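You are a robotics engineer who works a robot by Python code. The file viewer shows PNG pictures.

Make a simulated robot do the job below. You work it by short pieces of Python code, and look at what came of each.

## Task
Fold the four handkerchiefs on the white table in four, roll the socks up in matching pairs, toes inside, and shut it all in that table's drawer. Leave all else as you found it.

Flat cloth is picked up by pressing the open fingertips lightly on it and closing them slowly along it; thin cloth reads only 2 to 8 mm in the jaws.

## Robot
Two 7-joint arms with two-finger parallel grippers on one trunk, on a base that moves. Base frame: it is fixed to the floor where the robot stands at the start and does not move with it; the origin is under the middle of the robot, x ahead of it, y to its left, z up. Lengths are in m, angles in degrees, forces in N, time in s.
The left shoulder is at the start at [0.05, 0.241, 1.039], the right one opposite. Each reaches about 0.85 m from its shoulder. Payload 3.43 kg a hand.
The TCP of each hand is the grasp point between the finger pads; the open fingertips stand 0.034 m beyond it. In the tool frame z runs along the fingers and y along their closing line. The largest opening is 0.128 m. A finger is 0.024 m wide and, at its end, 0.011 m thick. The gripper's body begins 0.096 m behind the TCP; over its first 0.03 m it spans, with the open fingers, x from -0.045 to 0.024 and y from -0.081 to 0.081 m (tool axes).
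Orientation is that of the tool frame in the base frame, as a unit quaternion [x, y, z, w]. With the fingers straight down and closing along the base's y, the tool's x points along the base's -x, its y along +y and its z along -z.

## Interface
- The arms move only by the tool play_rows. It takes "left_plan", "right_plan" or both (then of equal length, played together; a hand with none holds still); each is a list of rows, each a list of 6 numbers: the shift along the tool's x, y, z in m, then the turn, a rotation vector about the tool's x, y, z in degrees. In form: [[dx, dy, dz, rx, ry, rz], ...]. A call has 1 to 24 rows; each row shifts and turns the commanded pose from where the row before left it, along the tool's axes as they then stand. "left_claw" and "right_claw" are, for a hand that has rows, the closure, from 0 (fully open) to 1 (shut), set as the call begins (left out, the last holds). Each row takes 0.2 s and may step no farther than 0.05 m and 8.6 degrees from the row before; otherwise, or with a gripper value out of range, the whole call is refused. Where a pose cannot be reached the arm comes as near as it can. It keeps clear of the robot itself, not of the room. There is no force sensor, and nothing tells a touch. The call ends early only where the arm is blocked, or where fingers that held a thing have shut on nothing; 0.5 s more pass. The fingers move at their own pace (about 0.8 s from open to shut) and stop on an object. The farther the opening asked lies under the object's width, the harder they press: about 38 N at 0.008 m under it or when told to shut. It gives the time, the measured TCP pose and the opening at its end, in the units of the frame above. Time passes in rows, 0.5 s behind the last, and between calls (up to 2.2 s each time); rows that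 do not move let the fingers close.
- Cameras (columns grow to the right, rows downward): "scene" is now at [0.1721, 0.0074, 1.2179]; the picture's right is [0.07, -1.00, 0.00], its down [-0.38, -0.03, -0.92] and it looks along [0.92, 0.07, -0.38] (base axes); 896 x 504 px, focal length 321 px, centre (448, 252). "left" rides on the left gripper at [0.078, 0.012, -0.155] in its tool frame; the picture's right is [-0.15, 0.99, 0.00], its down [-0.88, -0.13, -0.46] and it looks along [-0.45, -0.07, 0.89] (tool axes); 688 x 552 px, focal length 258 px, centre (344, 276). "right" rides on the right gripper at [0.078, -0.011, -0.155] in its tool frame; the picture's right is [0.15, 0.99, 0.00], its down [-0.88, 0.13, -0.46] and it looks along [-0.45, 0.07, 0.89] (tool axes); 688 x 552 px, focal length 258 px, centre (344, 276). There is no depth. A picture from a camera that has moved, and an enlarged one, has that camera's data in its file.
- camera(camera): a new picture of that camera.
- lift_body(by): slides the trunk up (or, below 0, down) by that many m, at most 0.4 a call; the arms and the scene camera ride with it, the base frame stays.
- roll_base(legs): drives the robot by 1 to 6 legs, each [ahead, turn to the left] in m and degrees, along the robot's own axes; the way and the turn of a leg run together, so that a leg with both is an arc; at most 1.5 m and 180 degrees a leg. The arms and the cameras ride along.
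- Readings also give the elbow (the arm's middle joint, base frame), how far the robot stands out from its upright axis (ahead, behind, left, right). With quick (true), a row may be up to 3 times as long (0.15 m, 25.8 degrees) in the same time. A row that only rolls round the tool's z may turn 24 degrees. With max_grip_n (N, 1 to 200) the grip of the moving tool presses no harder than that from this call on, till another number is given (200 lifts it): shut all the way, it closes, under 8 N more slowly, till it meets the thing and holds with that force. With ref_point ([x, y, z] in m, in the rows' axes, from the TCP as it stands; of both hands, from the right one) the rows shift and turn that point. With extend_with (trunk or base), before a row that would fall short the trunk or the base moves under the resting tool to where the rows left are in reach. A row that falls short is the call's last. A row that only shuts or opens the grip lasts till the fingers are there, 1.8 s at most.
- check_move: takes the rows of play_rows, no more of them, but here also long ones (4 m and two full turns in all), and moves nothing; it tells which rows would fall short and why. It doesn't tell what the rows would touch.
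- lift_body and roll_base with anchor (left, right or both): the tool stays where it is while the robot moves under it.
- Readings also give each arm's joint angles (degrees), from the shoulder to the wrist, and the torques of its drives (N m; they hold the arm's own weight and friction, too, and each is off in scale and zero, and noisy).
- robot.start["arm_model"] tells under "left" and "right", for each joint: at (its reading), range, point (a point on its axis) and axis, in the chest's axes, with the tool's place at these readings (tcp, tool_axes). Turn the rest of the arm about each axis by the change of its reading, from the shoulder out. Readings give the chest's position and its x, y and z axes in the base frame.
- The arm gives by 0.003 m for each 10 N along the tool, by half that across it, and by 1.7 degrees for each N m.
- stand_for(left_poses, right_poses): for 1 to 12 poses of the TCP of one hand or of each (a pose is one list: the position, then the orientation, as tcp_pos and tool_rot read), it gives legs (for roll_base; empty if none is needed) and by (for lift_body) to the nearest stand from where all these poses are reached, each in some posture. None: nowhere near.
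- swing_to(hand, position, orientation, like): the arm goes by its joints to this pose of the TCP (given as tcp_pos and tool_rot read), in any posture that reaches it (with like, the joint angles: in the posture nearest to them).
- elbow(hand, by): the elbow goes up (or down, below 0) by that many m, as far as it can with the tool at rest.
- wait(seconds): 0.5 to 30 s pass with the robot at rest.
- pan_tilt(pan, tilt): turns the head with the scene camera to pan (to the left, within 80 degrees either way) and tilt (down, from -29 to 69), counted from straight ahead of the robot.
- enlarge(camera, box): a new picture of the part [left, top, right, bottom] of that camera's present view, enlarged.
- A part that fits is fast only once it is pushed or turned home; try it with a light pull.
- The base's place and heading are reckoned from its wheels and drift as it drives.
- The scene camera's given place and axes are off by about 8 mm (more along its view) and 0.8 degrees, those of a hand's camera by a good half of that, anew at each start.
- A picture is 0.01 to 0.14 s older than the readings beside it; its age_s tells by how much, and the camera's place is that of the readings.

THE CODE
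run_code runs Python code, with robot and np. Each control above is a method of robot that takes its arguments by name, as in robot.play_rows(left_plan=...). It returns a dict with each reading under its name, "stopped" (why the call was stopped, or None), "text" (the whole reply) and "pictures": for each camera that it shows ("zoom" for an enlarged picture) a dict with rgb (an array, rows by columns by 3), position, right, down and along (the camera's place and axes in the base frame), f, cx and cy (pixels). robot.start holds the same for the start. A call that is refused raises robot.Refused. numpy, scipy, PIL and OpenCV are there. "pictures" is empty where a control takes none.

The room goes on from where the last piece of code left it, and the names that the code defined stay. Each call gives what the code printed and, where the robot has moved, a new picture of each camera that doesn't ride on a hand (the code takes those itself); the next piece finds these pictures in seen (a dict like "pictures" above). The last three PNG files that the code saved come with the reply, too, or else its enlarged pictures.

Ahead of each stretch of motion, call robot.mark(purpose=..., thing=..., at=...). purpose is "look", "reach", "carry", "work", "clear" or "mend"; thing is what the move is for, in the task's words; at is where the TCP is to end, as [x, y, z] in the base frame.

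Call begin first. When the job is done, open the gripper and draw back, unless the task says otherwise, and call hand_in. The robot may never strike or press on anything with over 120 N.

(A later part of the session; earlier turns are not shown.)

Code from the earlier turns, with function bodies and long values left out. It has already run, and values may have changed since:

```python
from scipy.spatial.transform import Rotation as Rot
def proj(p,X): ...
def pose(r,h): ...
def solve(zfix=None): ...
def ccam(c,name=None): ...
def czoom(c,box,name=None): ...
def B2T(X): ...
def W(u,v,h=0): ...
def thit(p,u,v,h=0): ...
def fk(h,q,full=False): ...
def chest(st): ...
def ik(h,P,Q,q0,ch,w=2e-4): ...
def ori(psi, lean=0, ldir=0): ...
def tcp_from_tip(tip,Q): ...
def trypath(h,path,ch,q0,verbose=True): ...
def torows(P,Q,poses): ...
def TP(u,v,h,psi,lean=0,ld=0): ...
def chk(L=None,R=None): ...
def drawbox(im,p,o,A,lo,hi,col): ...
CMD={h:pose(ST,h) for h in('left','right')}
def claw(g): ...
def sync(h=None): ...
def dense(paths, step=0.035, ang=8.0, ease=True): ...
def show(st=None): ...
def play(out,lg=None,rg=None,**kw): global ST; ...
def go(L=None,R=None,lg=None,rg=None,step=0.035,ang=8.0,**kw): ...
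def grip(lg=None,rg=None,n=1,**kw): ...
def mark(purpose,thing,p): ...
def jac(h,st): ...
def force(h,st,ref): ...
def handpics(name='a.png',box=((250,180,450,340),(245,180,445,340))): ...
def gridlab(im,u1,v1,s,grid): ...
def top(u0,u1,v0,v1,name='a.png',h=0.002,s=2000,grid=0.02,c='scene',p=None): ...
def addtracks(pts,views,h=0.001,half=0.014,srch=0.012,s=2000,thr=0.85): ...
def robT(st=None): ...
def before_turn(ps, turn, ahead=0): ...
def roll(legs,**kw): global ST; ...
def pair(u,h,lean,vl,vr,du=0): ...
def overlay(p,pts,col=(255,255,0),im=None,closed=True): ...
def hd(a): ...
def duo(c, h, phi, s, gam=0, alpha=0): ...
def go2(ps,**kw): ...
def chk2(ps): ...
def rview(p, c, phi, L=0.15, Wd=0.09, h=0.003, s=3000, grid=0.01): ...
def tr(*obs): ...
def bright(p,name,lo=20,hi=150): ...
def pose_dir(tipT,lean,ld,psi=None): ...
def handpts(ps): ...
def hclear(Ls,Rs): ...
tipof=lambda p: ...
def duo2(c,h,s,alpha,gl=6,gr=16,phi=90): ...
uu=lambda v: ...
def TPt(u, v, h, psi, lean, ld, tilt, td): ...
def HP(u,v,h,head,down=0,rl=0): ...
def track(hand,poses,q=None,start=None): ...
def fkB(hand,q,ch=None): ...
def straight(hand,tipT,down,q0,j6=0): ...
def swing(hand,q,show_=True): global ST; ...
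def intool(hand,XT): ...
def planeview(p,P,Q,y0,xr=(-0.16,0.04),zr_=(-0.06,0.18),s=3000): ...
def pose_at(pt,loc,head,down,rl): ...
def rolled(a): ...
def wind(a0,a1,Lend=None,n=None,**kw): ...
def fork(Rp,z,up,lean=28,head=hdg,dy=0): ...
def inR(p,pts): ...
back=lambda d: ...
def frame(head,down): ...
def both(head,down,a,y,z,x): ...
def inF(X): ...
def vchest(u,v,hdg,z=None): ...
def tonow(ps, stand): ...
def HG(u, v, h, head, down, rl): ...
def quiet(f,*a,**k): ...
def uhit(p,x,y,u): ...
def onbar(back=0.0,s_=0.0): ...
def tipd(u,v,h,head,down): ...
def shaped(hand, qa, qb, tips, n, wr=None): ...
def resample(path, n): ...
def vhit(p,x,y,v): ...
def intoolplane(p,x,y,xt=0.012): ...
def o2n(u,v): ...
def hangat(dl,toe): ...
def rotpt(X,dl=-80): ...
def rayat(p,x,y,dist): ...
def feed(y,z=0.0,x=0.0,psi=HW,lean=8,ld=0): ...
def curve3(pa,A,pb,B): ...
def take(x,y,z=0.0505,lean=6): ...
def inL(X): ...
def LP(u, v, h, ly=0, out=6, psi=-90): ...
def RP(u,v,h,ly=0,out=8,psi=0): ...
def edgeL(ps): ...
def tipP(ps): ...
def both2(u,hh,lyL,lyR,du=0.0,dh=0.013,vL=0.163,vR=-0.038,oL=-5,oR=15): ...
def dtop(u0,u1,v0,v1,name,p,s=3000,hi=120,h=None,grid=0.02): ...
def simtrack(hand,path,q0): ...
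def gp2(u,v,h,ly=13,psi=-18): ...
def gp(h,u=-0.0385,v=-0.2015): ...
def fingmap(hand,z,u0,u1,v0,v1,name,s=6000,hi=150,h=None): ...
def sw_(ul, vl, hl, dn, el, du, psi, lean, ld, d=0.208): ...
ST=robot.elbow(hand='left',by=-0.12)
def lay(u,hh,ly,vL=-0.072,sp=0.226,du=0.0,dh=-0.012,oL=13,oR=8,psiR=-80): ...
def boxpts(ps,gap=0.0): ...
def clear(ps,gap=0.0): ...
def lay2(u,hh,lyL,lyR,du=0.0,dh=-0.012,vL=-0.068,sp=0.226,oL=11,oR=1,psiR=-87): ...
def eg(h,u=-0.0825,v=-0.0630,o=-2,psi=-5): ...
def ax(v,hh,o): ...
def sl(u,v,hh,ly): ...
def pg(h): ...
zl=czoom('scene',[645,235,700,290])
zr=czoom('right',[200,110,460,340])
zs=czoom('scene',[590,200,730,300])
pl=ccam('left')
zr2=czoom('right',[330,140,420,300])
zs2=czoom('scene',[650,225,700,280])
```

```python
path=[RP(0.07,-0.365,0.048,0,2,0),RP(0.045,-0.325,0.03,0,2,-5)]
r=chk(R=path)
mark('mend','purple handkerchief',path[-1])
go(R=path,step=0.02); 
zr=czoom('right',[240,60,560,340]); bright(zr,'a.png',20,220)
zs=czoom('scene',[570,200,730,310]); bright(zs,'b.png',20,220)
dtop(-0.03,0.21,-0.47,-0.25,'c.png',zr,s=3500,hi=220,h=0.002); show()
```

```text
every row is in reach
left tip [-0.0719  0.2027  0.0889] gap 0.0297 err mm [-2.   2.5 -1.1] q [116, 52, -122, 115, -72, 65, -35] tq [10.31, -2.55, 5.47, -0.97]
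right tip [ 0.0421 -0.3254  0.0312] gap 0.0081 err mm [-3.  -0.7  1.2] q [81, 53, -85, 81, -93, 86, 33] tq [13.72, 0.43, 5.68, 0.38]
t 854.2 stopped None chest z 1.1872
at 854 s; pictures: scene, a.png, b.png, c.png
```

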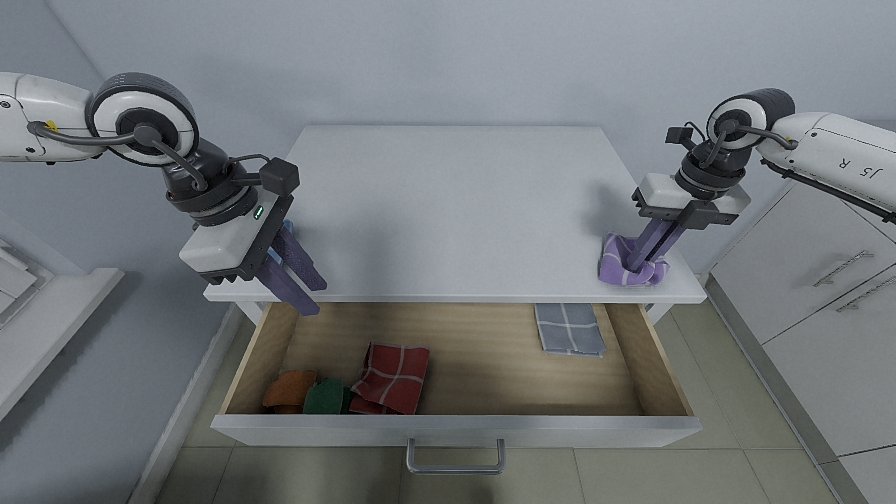

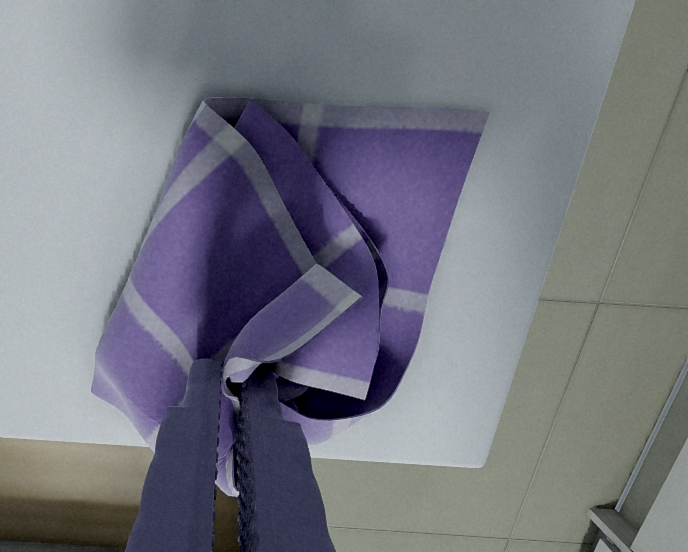

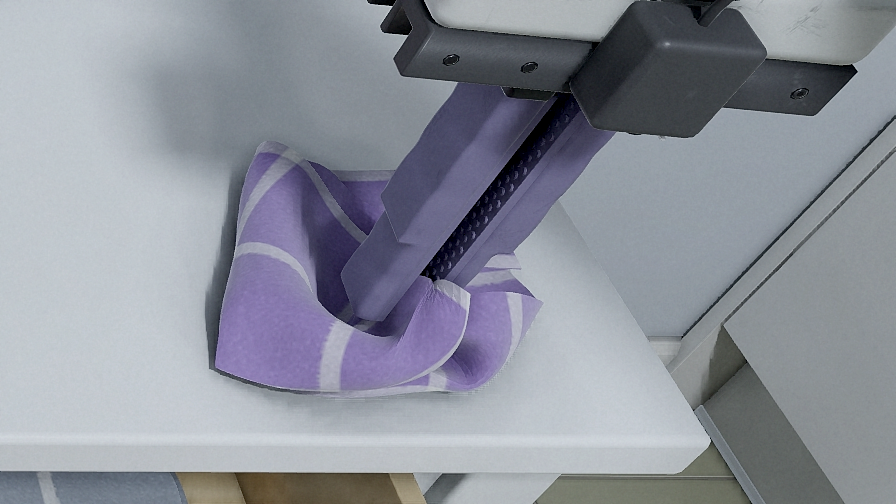

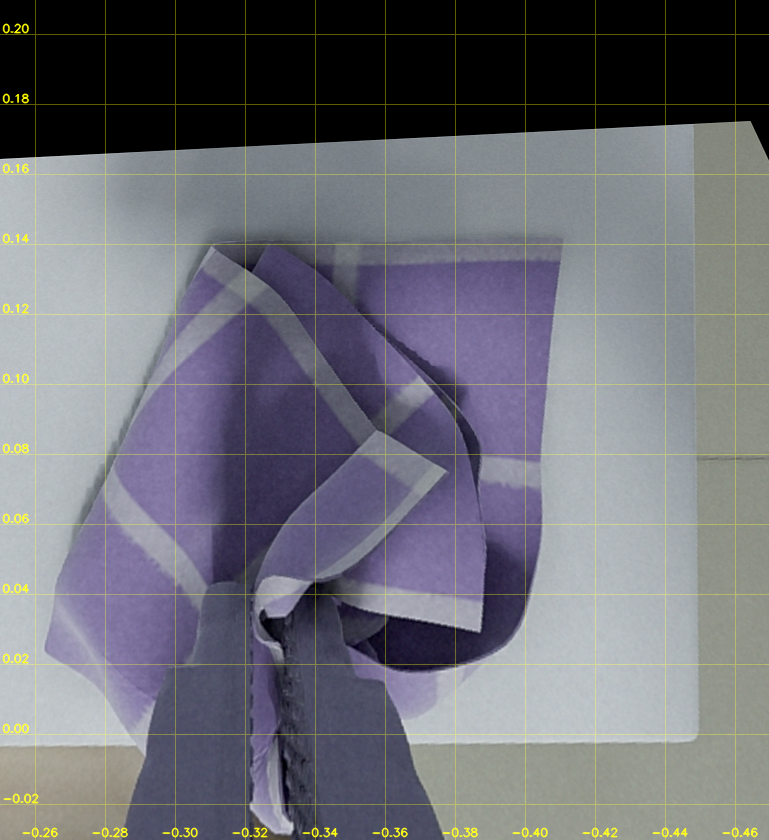

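```python
path=[RP(0.04,-0.315,0.030,0,2,-7),RP(0.036,-0.305,0.034,0,2,-10),RP(0.04,-0.305,0.06,0,2,-20),TP(0.09,-0.36,0.075,-70,2,0),TP(0.128,-0.398,0.045,-118,0,0)]
r=chk(R=path+[TP(0.134,-0.404,0.0,-118,0,0)]); print(track('right',path))
mark('mend','purple handkerchief',TP(0.133,-0.404,0.003,-118))
if 'fall short' not in r['text']:
    go(R=path,rg=0.045,step=[0.007,0.007,0.02,0.04,0.035],ang=8.4); show()
    pr=ccam('right'); zr=czoom('right',[220,110,480,350]); bright(zr,'a.png',20,220)
    zs=czoom('scene',[570,200,730,310]); bright(zs,'b.png',20,220)
    dtop(0.03,0.19,-0.46,-0.30,'c.png',zr,s=4500,hi=220,h=0.002,grid=0.01)
```

```text
every row is in reach
(array([ 84.,  36., -82.,  38., -96.,  89., 120.]), np.float64(0.0))
left tip [-0.0721  0.2026  0.0891] gap 0.0297 err mm [-2.2  2.4 -0.9] q [116, 52, -122, 115, -72, 64, -35] tq [10.26, -2.54, 5.36, -1.23]
right tip [ 0.1255 -0.3987  0.0463] gap 0.0451 err mm [-2.6 -1.   1.3] q [84, 37, -84, 40, -95, 88, 121] tq [17.33, 0.64, 3.88, 0.13]
t 858.2 stopped None chest z 1.1878
at 858 s; pictures: scene, a.png, b.png, c.png
```

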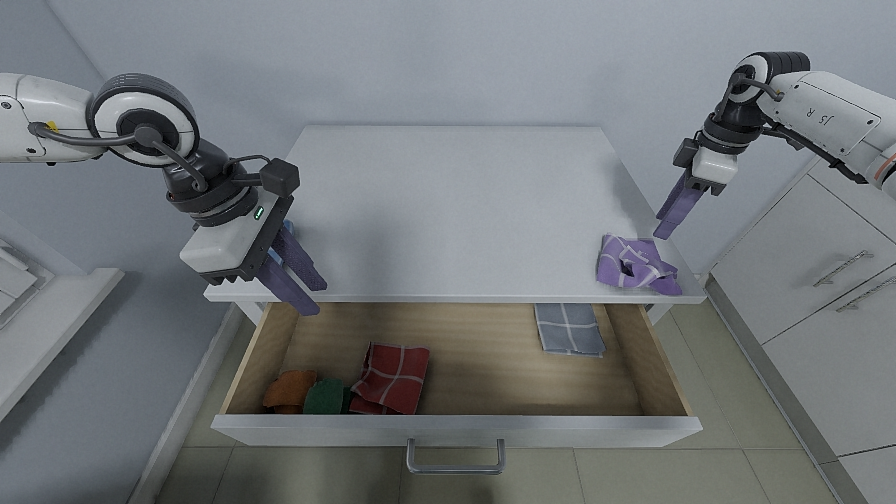

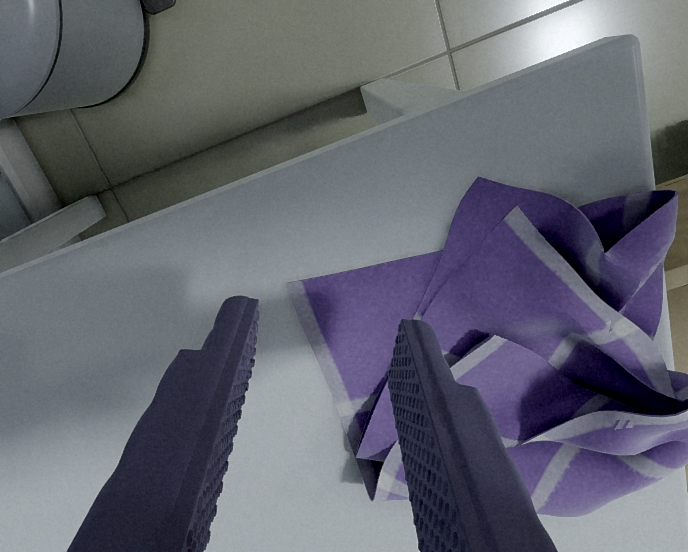

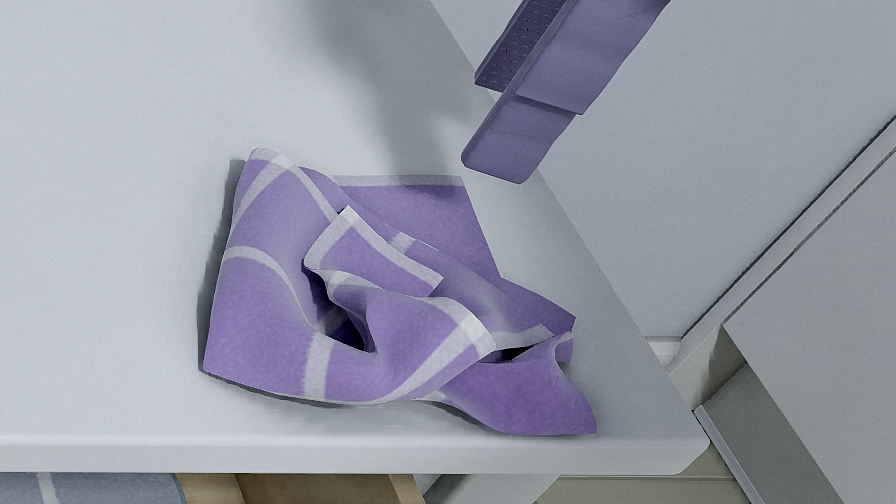

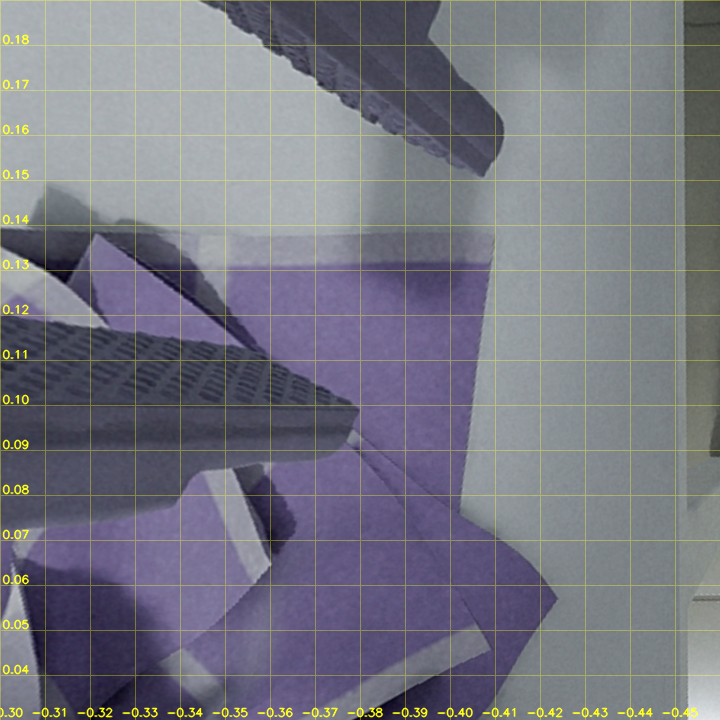

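```python
def pc(h): return TP(0.1335,-0.4025,h,-120,0.9,150)
go(R=[pc(0.014),pc(-0.0006)],step=[0.02,0.006]); show()
zr=czoom('right',[250,140,450,340]); fingmap('right',zr,0.07,0.17,-0.45,-0.35,'a.png',s=6000,hi=220,h=0.002)
```

```text
left tip [-0.0722  0.2028  0.0891] gap 0.0297 err mm [-2.3  2.6 -0.9] q [116, 52, -122, 115, -72, 64, -35] tq [10.04, -2.6, 5.46, -1.07]
right tip [ 0.131  -0.4031  0.0026] gap 0.0451 err mm [-2.5 -0.7  3.2] q [81, 31, -84, 27, -95, 84, 116] tq [14.38, 0.12, 2.14, -0.45]
t 859.3 stopped None chest z 1.1879
at 859 s; pictures: scene, a.png
```

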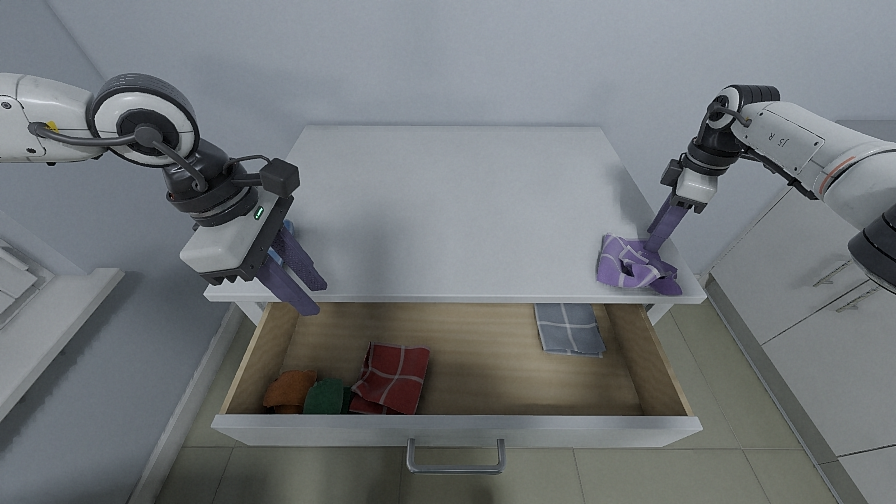

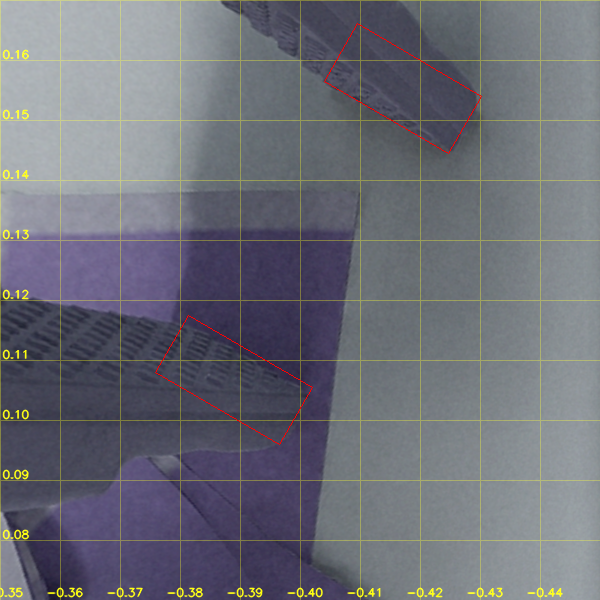

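```python
grip(rg=0.0,n=1,max_grip_n=22); show()
zr=czoom('right',[270,160,430,320]); bright(zr,'a.png',20,200)
zs=czoom('scene',[590,210,710,300]); bright(zs,'b.png',20,220)
Rp=[TP(0.128,-0.40,0.03,-118,2,0),TP(0.10,-0.37,0.12,-95,8,10),TP(0.03,-0.28,0.24,-65,17,28),TP(-0.04,-0.16,0.32,-35,25,40),TP(-0.08,-0.08,0.34,-12,28,45)]
L0=CMD['left']
Lp=[L0,HP(-0.08,0.20,0.092,-90,68,0),HP(-0.095,0.19,0.10,-88,48,0),HP(-0.108,0.165,0.11,-84,28,0),HP(-0.12,0.14,0.125,-80,13,0)]
r=chk(L=Lp,R=Rp); print(track('left',Lp),track('right',Rp))
```

```text
left tip [-0.0722  0.2027  0.0891] gap 0.0297 err mm [-2.3  2.5 -0.9] q [116, 52, -122, 115, -72, 64, -35] tq [10.42, -2.65, 5.43, -1.02]
right tip [ 0.1314 -0.4025  0.003 ] gap 0.0017 err mm [-2.2 -0.3  3.6] q [81, 31, -84, 28, -94, 84, 116] tq [15.36, 1.13, 2.43, 0.18]
t 861.7 stopped None chest z 1.1878
every row is in reach
(array([  82.,   82., -115.,  119.,   -3.,   38., -119.]), np.float64(0.0)) (array([109.,  44., -64., 117., -74.,  94.,  91.]), np.float64(0.0))
at 862 s; pictures: scene, a.png, b.png
```

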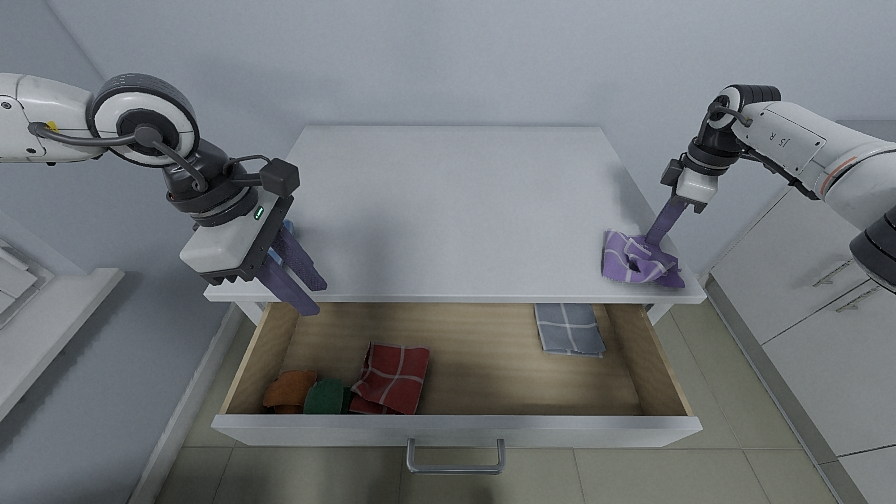

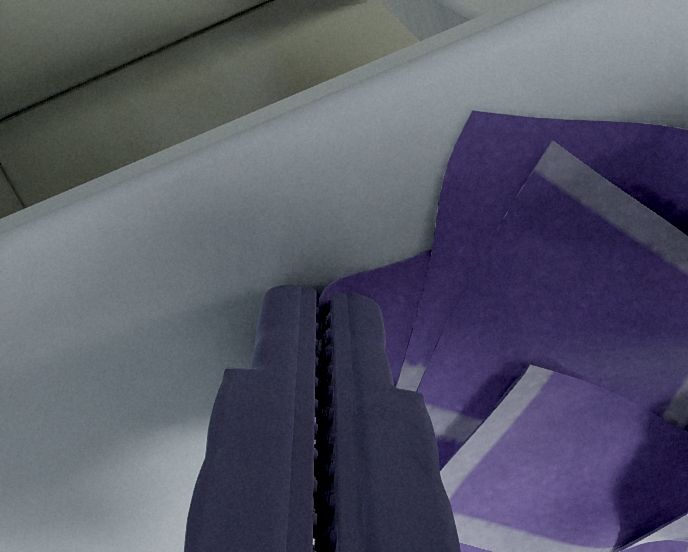

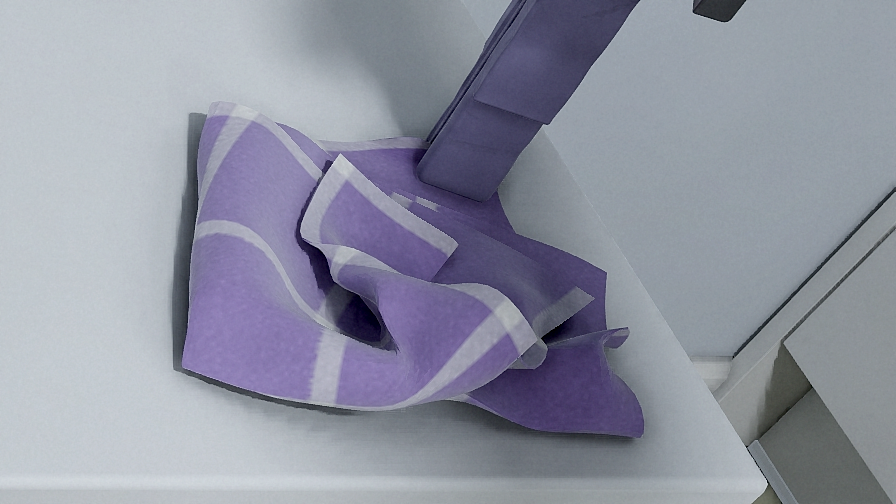

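```python
Rp=[TP(0.128,-0.40,0.035,-118,2,0),TP(0.105,-0.375,0.15,-98,9,5),TP(0.05,-0.30,0.28,-68,18,22),TP(-0.03,-0.17,0.345,-35,25,38),TP(-0.08,-0.08,0.34,-12,28,45)]
r=chk(L=Lp,R=Rp)
mark('mend','purple handkerchief',Rp[-1])
if 'fall short' not in r['text']:
    go(L=Lp,R=Rp,lg=0.03,step=[0.018,0.035,0.04,0.035,0.025],max_grip_n=200); show()
    pl=ccam('left'); bright(pl,'a.png',10,220)
    zs=czoom('scene',[380,100,640,400]); bright(zs,'b.png',10,220)
    pr=ccam('right'); bright(pr,'c.png',10,220)
```

```text
every row is in reach
left tip [-0.1209  0.1421  0.1245] gap 0.0297 err mm [-0.9  2.  -0.2] q [79, 82, -112, 119, -5, 38, -117] tq [6.48, 1.1, 4.91, 2.12]
right tip [-0.0815 -0.08    0.3406] gap 0.0017 err mm [-1.6 -0.1  0.6] q [109, 44, -63, 117, -74, 94, 91] tq [10.64, -0.75, 5.61, -2.84]
t 866.0 stopped None chest z 1.1869
at 868 s; pictures: scene, a.png, b.png, c.png
```

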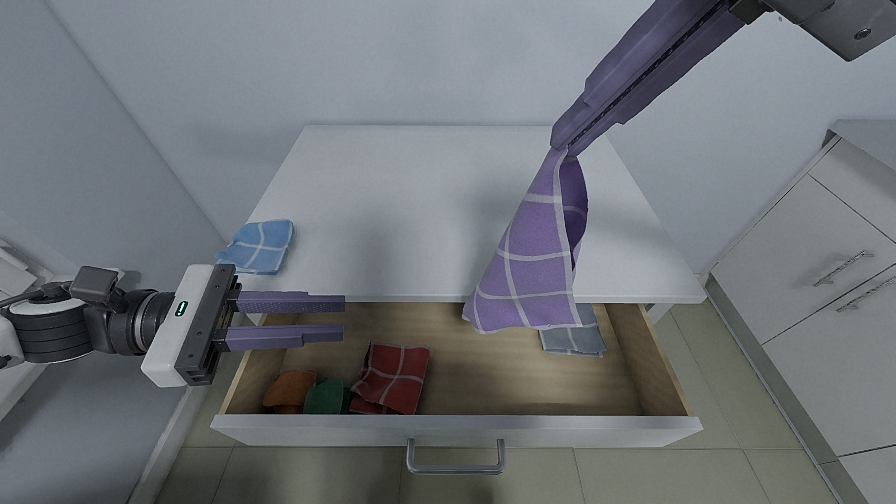

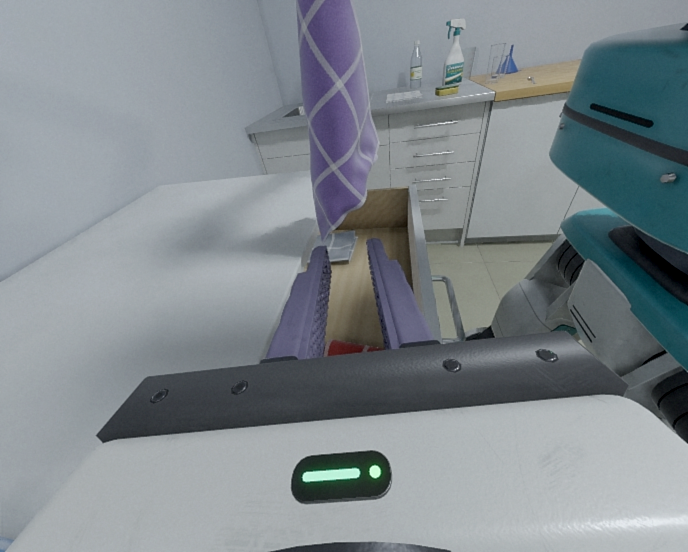

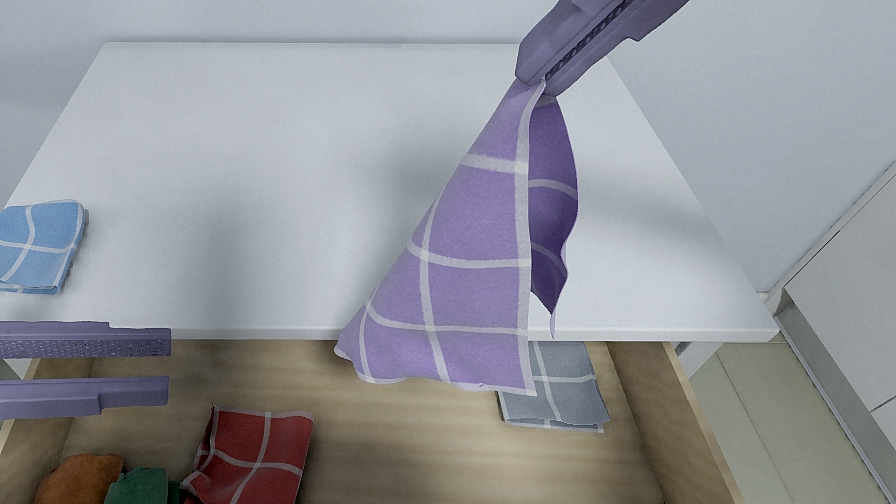

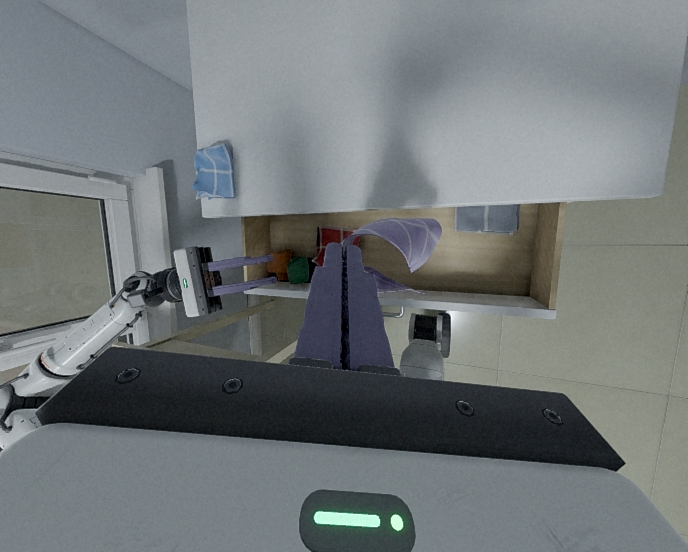

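```python
zs=czoom('scene',[450,200,630,350]); zr=czoom('right',[330,200,460,310]); zl=czoom('left',[290,100,410,250])
bright(zs,'a.png',10,220); bright(zr,'b.png',10,220); bright(zl,'c.png',10,220)
for pos,lean,ld in(((-0.08,-0.08,0.34),28,45),((0.0,-0.14,0.34),20,20),((0.06,-0.14,0.34),22,15),((0.06,-0.20,0.34),22,5)):
    for psi in(-110,-130):
        path=[TP(*((np.array([-0.08,-0.08,0.34])+pos)/2),psi/2,(28+lean)/2,(45+ld)/2),TP(*pos,psi,lean,ld)]
        print(pos,psi,track('right',path),quiet(chk,R=path)['text'][:80])
```

```text
(-0.08, -0.08, 0.34) -110 (array([ 158.,   42., -123.,  117.,  -48.,   62.,  171.]), np.float64(0.0)) every row is in reach
(-0.08, -0.08, 0.34) -130 (array([ 169.,   32., -141.,  113.,  -28.,   54.,  171.]), np.float64(0.0156)) right hand would fall short: row 2 (row 2: joint 1, 7 at its end (1 is at the sh
(0.0, -0.14, 0.34) -110 (array([120.,  41., -83.,  99., -76.,  97., 171.]), np.float64(0.0)) every row is in reach
(0.0, -0.14, 0.34) -130 (array([ 161.,   27., -141.,   99.,  -40.,   65.,  171.]), np.float64(0.0)) every row is in reach
(0.06, -0.14, 0.34) -110 (array([113.,  35., -77.,  88., -86.,  99., 165.]), np.float64(0.0)) every row is in reach
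(0.06, -0.14, 0.34) -130 (array([ 150.,   25., -134.,   88.,  -48.,   67.,  171.]), np.float64(0.0)) every row is in reach
(0.06, -0.2, 0.34) -110 (array([113.,  41., -77.,  89., -88., 102., 159.]), np.float64(0.0)) every row is in reach
(0.06, -0.2, 0.34) -130 (array([ 147.,   35., -129.,   89.,  -59.,   74.,  171.]), np.float64(0.0)) every row is in reach
at 874 s; pictures: scene, a.png, b.png, c.png
```

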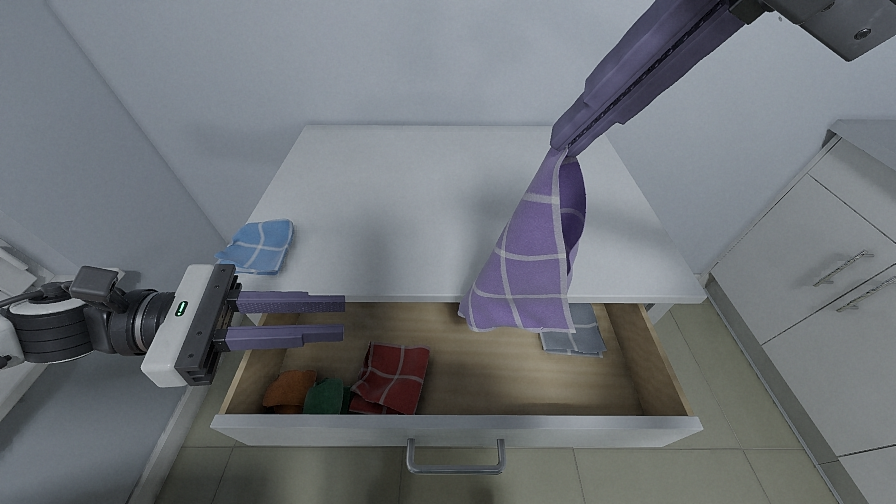

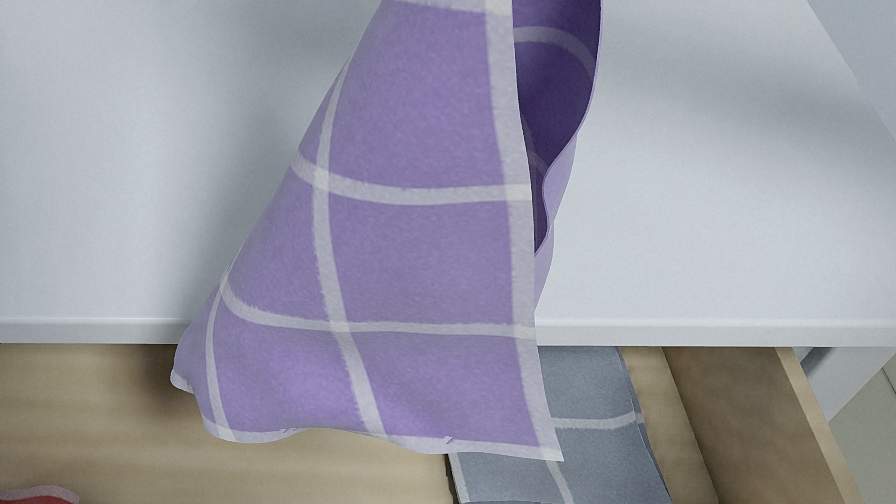

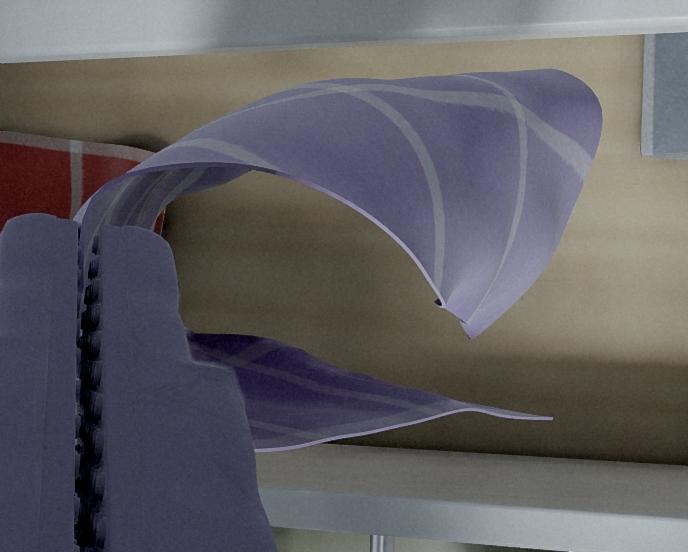

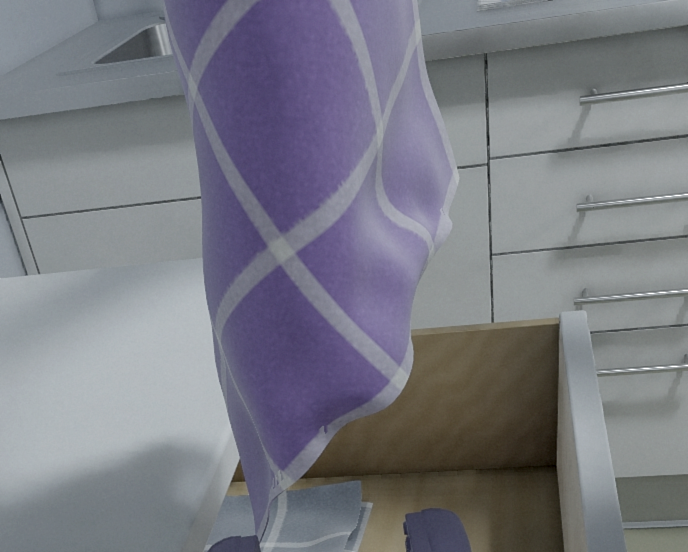

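```python
C0=tr((zs,563,461),(zr,552,418)); t0=tipof(pose(ST,'right')); print('offset',C0-t0)
for pos,psi in(((0.05,-0.17,0.34),-112),((0.06,-0.20,0.34),-116),((0.06,-0.12,0.34),-112)):
    d=Rot.from_euler('z',psi+12,degrees=True).apply(C0-t0); C=np.array(pos)+d
    for hl in(-35,-50):
        e=np.array([np.cos(np.radians(hl)),np.sin(np.radians(hl)),0])
        Rp=[TP(*((t0+pos)/2+[0,0,0.01]),psi/2,24,30),TP(*pos,psi,20,10),TP(*pos,psi,20,10)]
        Lp=[HP(-0.12,0.06,0.135,(-80+hl)/2,12,0),HP(*(C-0.07*e+[0,0,0.02]),hl,12,0),HP(*(C+0.025*e+[0,0,0.01]),hl,10,0)]
        print(pos,psi,hl,np.round(C,3),track('left',Lp),track('right',Rp),quiet(chk,L=Lp,R=Rp)['text'][:160])
```

```text
[-0.1345 -0.1482  0.1016] [[1.6, 0.8], [-1.6, -1.1]]
offset [-0.0529 -0.0682 -0.239 ]
(0.05, -0.17, 0.34) -112 -35 [-0.008 -0.106  0.101] (array([  35.,   16.,  -75.,  112.,  -27.,  -53., -116.]), np.float64(0.0062)) (array([114.,  38., -78.,  89., -85., 102., 164.]), np.float64(0.0)) every row is in reach
(0.05, -0.17, 0.34) -112 -50 [-0.008 -0.106  0.101] (array([  32.,   22.,  -65.,  112.,   -4.,  -32., -138.]), np.float64(0.0)) (array([114.,  38., -78.,  89., -85., 102., 164.]), np.float64(0.0)) every row is in reach
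(0.06, -0.2, 0.34) -116 -35 [ 0.007 -0.132  0.101] (array([  37.,   11.,  -75.,  106.,  -27.,  -52., -115.]), np.float64(0.0053)) (array([113.,  41., -78.,  87., -86., 102., 163.]), np.float64(0.0)) every row is in reach
(0.06, -0.2, 0.34) -116 -50 [ 0.007 -0.132  0.101] (array([  34.,   16.,  -65.,  106.,   -4.,  -31., -139.]), np.float64(0.0)) (array([113.,  41., -78.,  87., -86., 102., 163.]), np.float64(0.0)) every row is in reach
(0.06, -0.12, 0.34) -112 -35 [ 0.002 -0.056  0.101] (array([  36.,   25.,  -74.,  117.,  -25.,  -49., -113.]), np.float64(0.0058)) (array([114.,  30., -79.,  84., -85., 100., 168.]), np.float64(0.0)) every row is in reach
(0.06, -0.12, 0.34) -112 -50 [ 0.002 -0.056  0.101] (array([  33.,   31.,  -64.,  115.,   -0.,  -27., -136.]), np.float64(0.0)) (array([114.,  30., -79.,  84., -85., 100., 168.]), np.float64(0.0)) every row is in reach
at 874 s; pictures: scene
```

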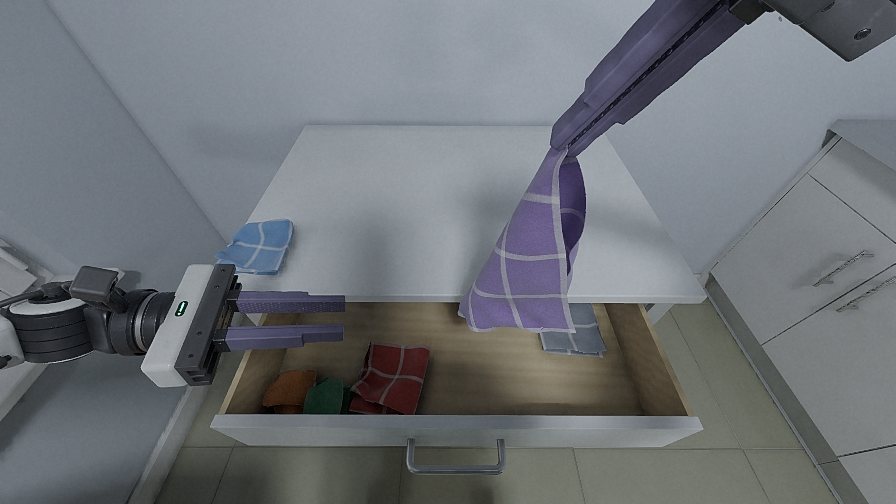

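```python
pos=np.array([0.05,-0.16,0.365])
Rp=[TP(-0.02,-0.115,0.36,-60,24,30),TP(*pos,-114,20,10)]
Lp=[HP(-0.115,0.09,0.14,-70,12,0),HP(-0.10,0.02,0.15,-56,12,0)]
r=chk(L=Lp,R=Rp); q,_=track('left',Lp); print(q,np.round([B2T(x) for x in fkB('left',q)[2]],3)); print(track('right',Rp))
mark('mend','purple handkerchief',Rp[-1])
if 'fall short' not in r['text']:
    go(L=Lp,R=Rp,step=0.02,ang=7.0); show()
    pl=ccam('left'); bright(pl,'a.png',10,220)
    zs=czoom('scene',[400,100,660,360]); bright(zs,'b.png',10,220)
    pr=ccam('right'); bright(pr,'c.png',10,220)
```

```text
every row is in reach
[  27.   62.  -63.  142.   -0.  -22. -129.] [[-0.433  0.193  0.349]
 [-0.433  0.258  0.349]
 [-0.413  0.34   0.31 ]
 [-0.351  0.523  0.209]
 [-0.308  0.436  0.199]
 [-0.247  0.241  0.204]
 [-0.216  0.197  0.192]]
(array([117.,  35., -78.,  84., -83., 103., 166.]), np.float64(0.0))
left tip [-0.1015  0.0222  0.1486] gap 0.0297 err mm [-1.6  2.1 -1.5] q [10, 56, -45, 142, 20, -23, -155] tq [5.15, 3.82, 3.15, 4.86]
right tip [ 0.0486 -0.1604  0.3663] gap 0.0017 err mm [-1.5 -0.6  1.3] q [120, 36, -83, 85, -80, 101, 166] tq [12.97, -1.33, 5.28, -1.66]
t 877.5 stopped None chest z 1.1879
at 880 s; pictures: scene, a.png, b.png, c.png
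```

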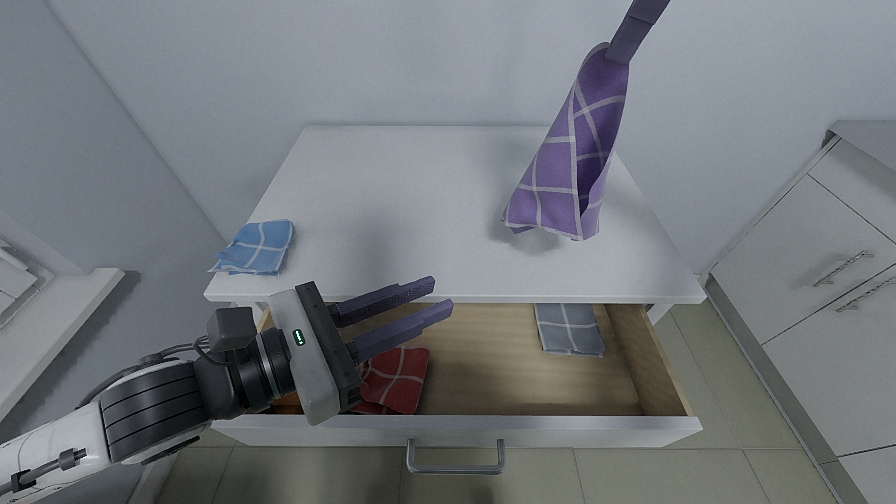

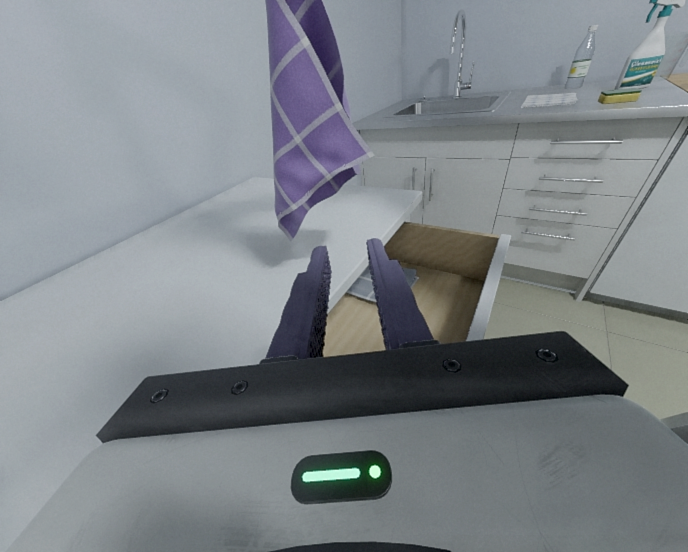

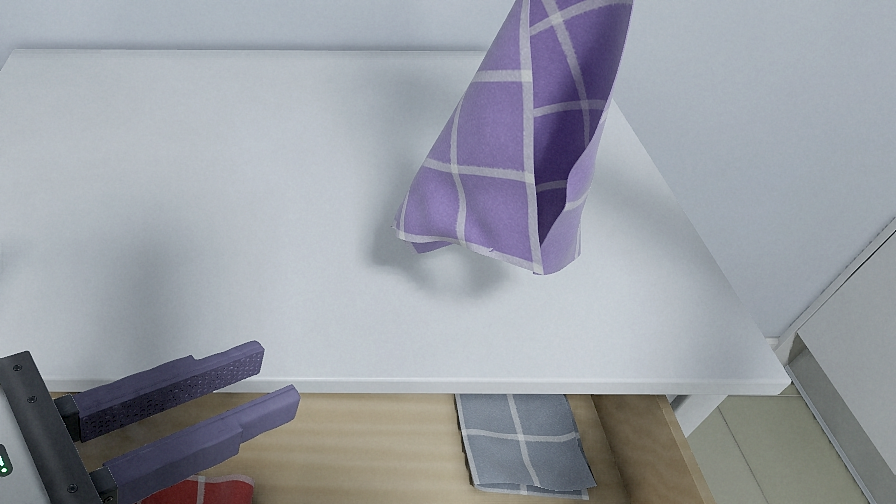

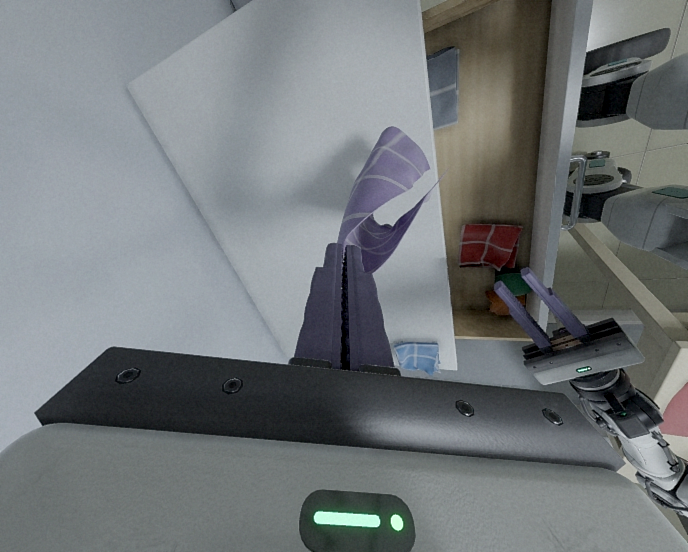

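```python
print('left elbow',np.round(B2T(ST['left_elbow']),3))
zs=czoom('scene',[470,110,650,260]); zr=czoom('right',[330,110,460,290]); zl=czoom('left',[250,60,400,250])
bright(zs,'a.png',10,220); bright(zr,'b.png',10,220); bright(zl,'c.png',10,220)
```

```text
left elbow [-0.385  0.507  0.171]
at 882 s; pictures: a.png, b.png, c.png
```

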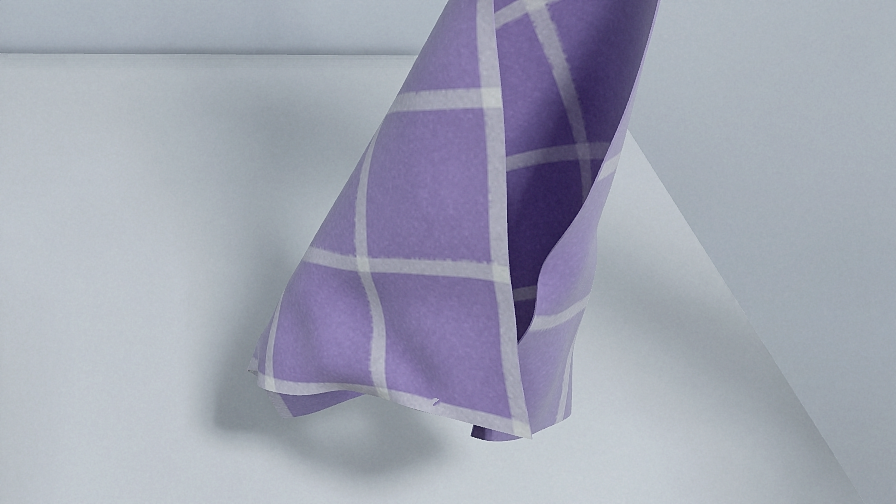

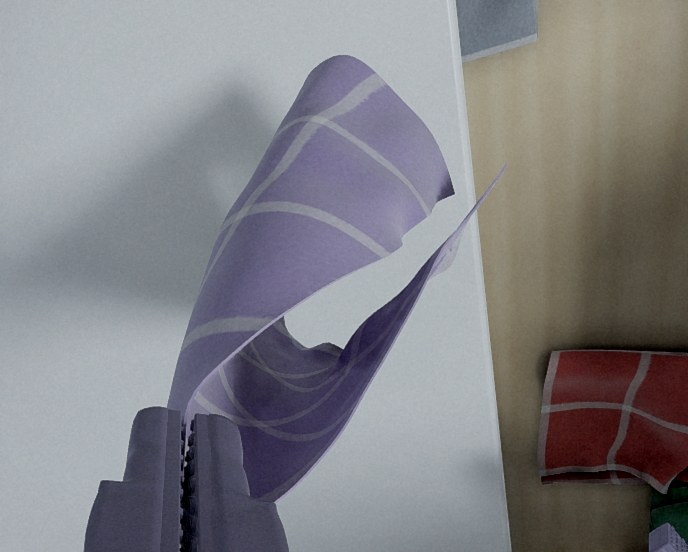

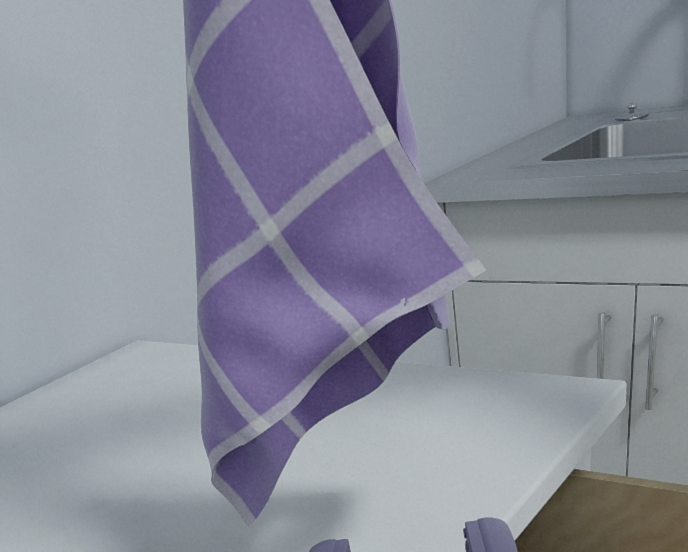

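```python
C1=tr((zs,531,438),(zl,486,269),(zr,506,166)); e_=tr((zs,380,393),(zl,362,335)); t1=tipof(pose(ST,'right')); print('offset',np.round(C1-t1,3),'flap heading',np.degrees(np.arctan2(*(C1-e_)[[1,0]])))
res=[]
for pos in((0.05,-0.16,0.365),(0.06,-0.24,0.35),(0.06,-0.30,0.35),(0.0,-0.28,0.35),(-0.06,-0.26,0.27),(-0.06,-0.20,0.27)):
    for lean,ld in((21,-65),(24,-80)):
        for psi in(-100,-114):
            path=[TP(*((t1+pos)/2),(psi-114)/2,19,(10+ld)/2),TP(*pos,psi,lean,ld)]
            print(pos,lean,ld,psi,track('right',path),quiet(chk,R=path)['text'][:110])
```

```text
[-0.0281 -0.1688  0.1703] [[2.3, -0.8], [1.2, 1.5], [-1.3, 2.7]]
[ 0.0103 -0.1179  0.1568] [[-0.0, -0.0], [0.0, 0.0]]
offset [-0.077 -0.008 -0.196] flap heading -126.95699644437178
(0.05, -0.16, 0.365) 21 -65 -100 (array([ 126.,   14., -100.,   64.,  -79.,  113.,  144.]), np.float64(0.0)) every row is in reach
(0.05, -0.16, 0.365) 21 -65 -114 (array([ 126.,   14., -100.,   64.,  -79.,  113.,  158.]), np.float64(0.0)) every row is in reach
(0.05, -0.16, 0.365) 24 -80 -100 (array([ 129.,    7., -111.,   54.,  -72.,  114.,  138.]), np.float64(0.0)) every row is in reach
(0.05, -0.16, 0.365) 24 -80 -114 (array([ 129.,    7., -110.,   54.,  -72.,  114.,  152.]), np.float64(0.0)) every row is in reach
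(0.06, -0.24, 0.35) 21 -65 -100 (array([122.,  26., -96.,  70., -87., 114., 138.]), np.float64(0.0)) every row is in reach
(0.06, -0.24, 0.35) 21 -65 -114 (array([122.,  26., -96.,  70., -87., 114., 152.]), np.float64(0.0)) every row is in reach
(0.06, -0.24, 0.35) 24 -80 -100 (array([ 126.,   19., -106.,   62.,  -81.,  114.,  134.]), np.float64(0.0)) every row is in reach
(0.06, -0.24, 0.35) 24 -80 -114 (array([ 126.,   19., -106.,   62.,  -81.,  114.,  148.]), np.float64(0.0)) every row is in reach
(0.06, -0.3, 0.35) 21 -65 -100 (array([122.,  33., -96.,  71., -90., 114., 132.]), np.float64(0.0)) every row is in reach
(0.06, -0.3, 0.35) 21 -65 -114 (array([122.,  33., -96.,  71., -90., 114., 146.]), np.float64(0.0)) every row is in reach
(0.06, -0.3, 0.35) 24 -80 -100 (array([ 126.,   27., -106.,   65.,  -85.,  114.,  129.]), np.float64(0.0)) every row is in reach
(0.06, -0.3, 0.35) 24 -80 -114 (array([ 126.,   27., -106.,   65.,  -85.,  114.,  143.]), np.float64(0.0)) every row is in reach
(0.0, -0.28, 0.35) 21 -65 -100 (array([ 130.,   38., -100.,   88.,  -80.,  114.,  143.]), np.float64(0.0)) every row is in reach
(0.0, -0.28, 0.35) 21 -65 -114 (array([ 130.,   38., -100.,   88.,  -80.,  114.,  157.]), np.float64(0.0)) every row is in reach
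(0.0, -0.28, 0.35) 24 -80 -100 (array([ 133.,   32., -109.,   82.,  -76.,  114.,  141.]), np.float64(0.0)) every row is in reach
(0.0, -0.28, 0.35) 24 -80 -114 (array([ 133.,   32., -109.,   82.,  -76.,  114.,  155.]), np.float64(0.0)) every row is in reach
(-0.06, -0.26, 0.27) 21 -65 -100 (array([119.,  46., -92., 111., -81., 114., 162.]), np.float64(0.0)) every row is in reach
(-0.06, -0.26, 0.27) 21 -65 -114 (array([ 143.,   41., -121.,  111.,  -70.,   96.,  171.]), np.float64(0.0)) every row is in reach
(-0.06, -0.26, 0.27) 24 -80 -100 (array([ 123.,   41., -100.,  106.,  -78.,  114.,  160.]), np.float64(0.0)) every row is in reach
(-0.06, -0.26, 0.27) 24 -80 -114 (array([ 137.,   37., -117.,  106.,  -71.,  103.,  171.]), np.float64(0.0)) every row is in reach
(-0.06, -0.2, 0.27) 21 -65 -100 (array([119.,  36., -91., 108., -78., 113., 169.]), np.float64(0.0)) every row is in reach
(-0.06, -0.2, 0.27) 21 -65 -114 (array([ 152.,   24., -133.,  108.,  -57.,   83.,  171.]), np.float64(0.0)) every row is in reach
(-0.06, -0.2, 0.27) 24 -80 -100 (array([121.,  31., -97., 102., -75., 114., 167.]), np.float64(0.0)) every row is in reach
(-0.06, -0.2, 0.27) 24 -80 -114 (array([ 146.,   21., -129.,  102.,  -57.,   91.,  171.]), np.float64(0.0)) every row is in reach
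at 882 s; pictures: scene
```

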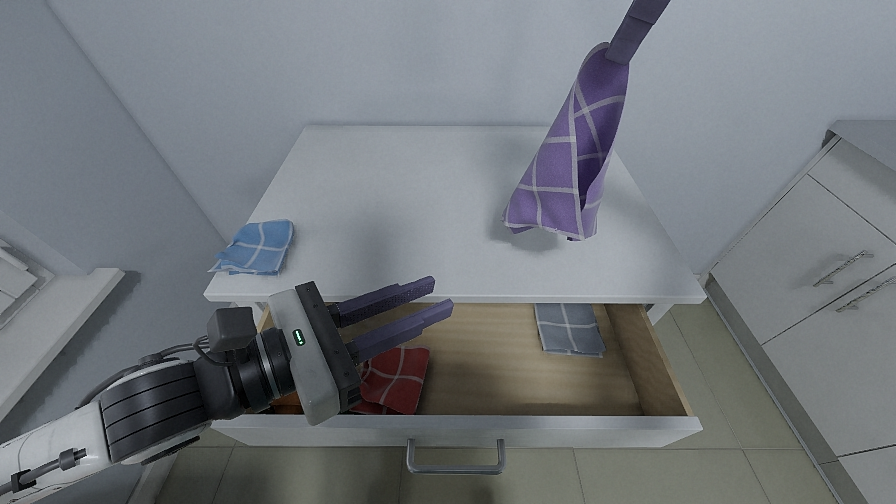

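```python
Rp=[TP(0.05,-0.175,0.365,-118,19,-35),TP(0.05,-0.19,0.365,-122,24,-75)]
r=chk(R=Rp); print(track('right',Rp))
if 'fall short' not in r['text']:
    go(R=Rp,step=0.01,ang=4.5); show()
    robot.wait(seconds=1.5)
    pl=ccam('left'); bright(pl,'a.png',10,220)
    zs=czoom('scene',[440,60,700,320]); bright(zs,'b.png',10,220)
    pr=ccam('right'); bright(pr,'c.png',10,220)
```

```text
every row is in reach
(array([ 128.,   14., -106.,   62.,  -77.,  114.,  161.]), np.float64(0.0))
left tip [-0.1016  0.0218  0.1487] gap 0.0297 err mm [-1.7  1.7 -1.4] q [11, 56, -45, 142, 20, -23, -155] tq [4.95, 4.38, 3.44, 5.0]
right tip [ 0.0477 -0.1902  0.3663] gap 0.0017 err mm [-2.3 -0.4  1.3] q [136, 11, -120, 62, -65, 107, 159] tq [14.79, 0.49, 3.66, -3.38]
t 883.5 stopped None chest z 1.1879
at 887 s; pictures: scene, a.png, b.png, c.png
```

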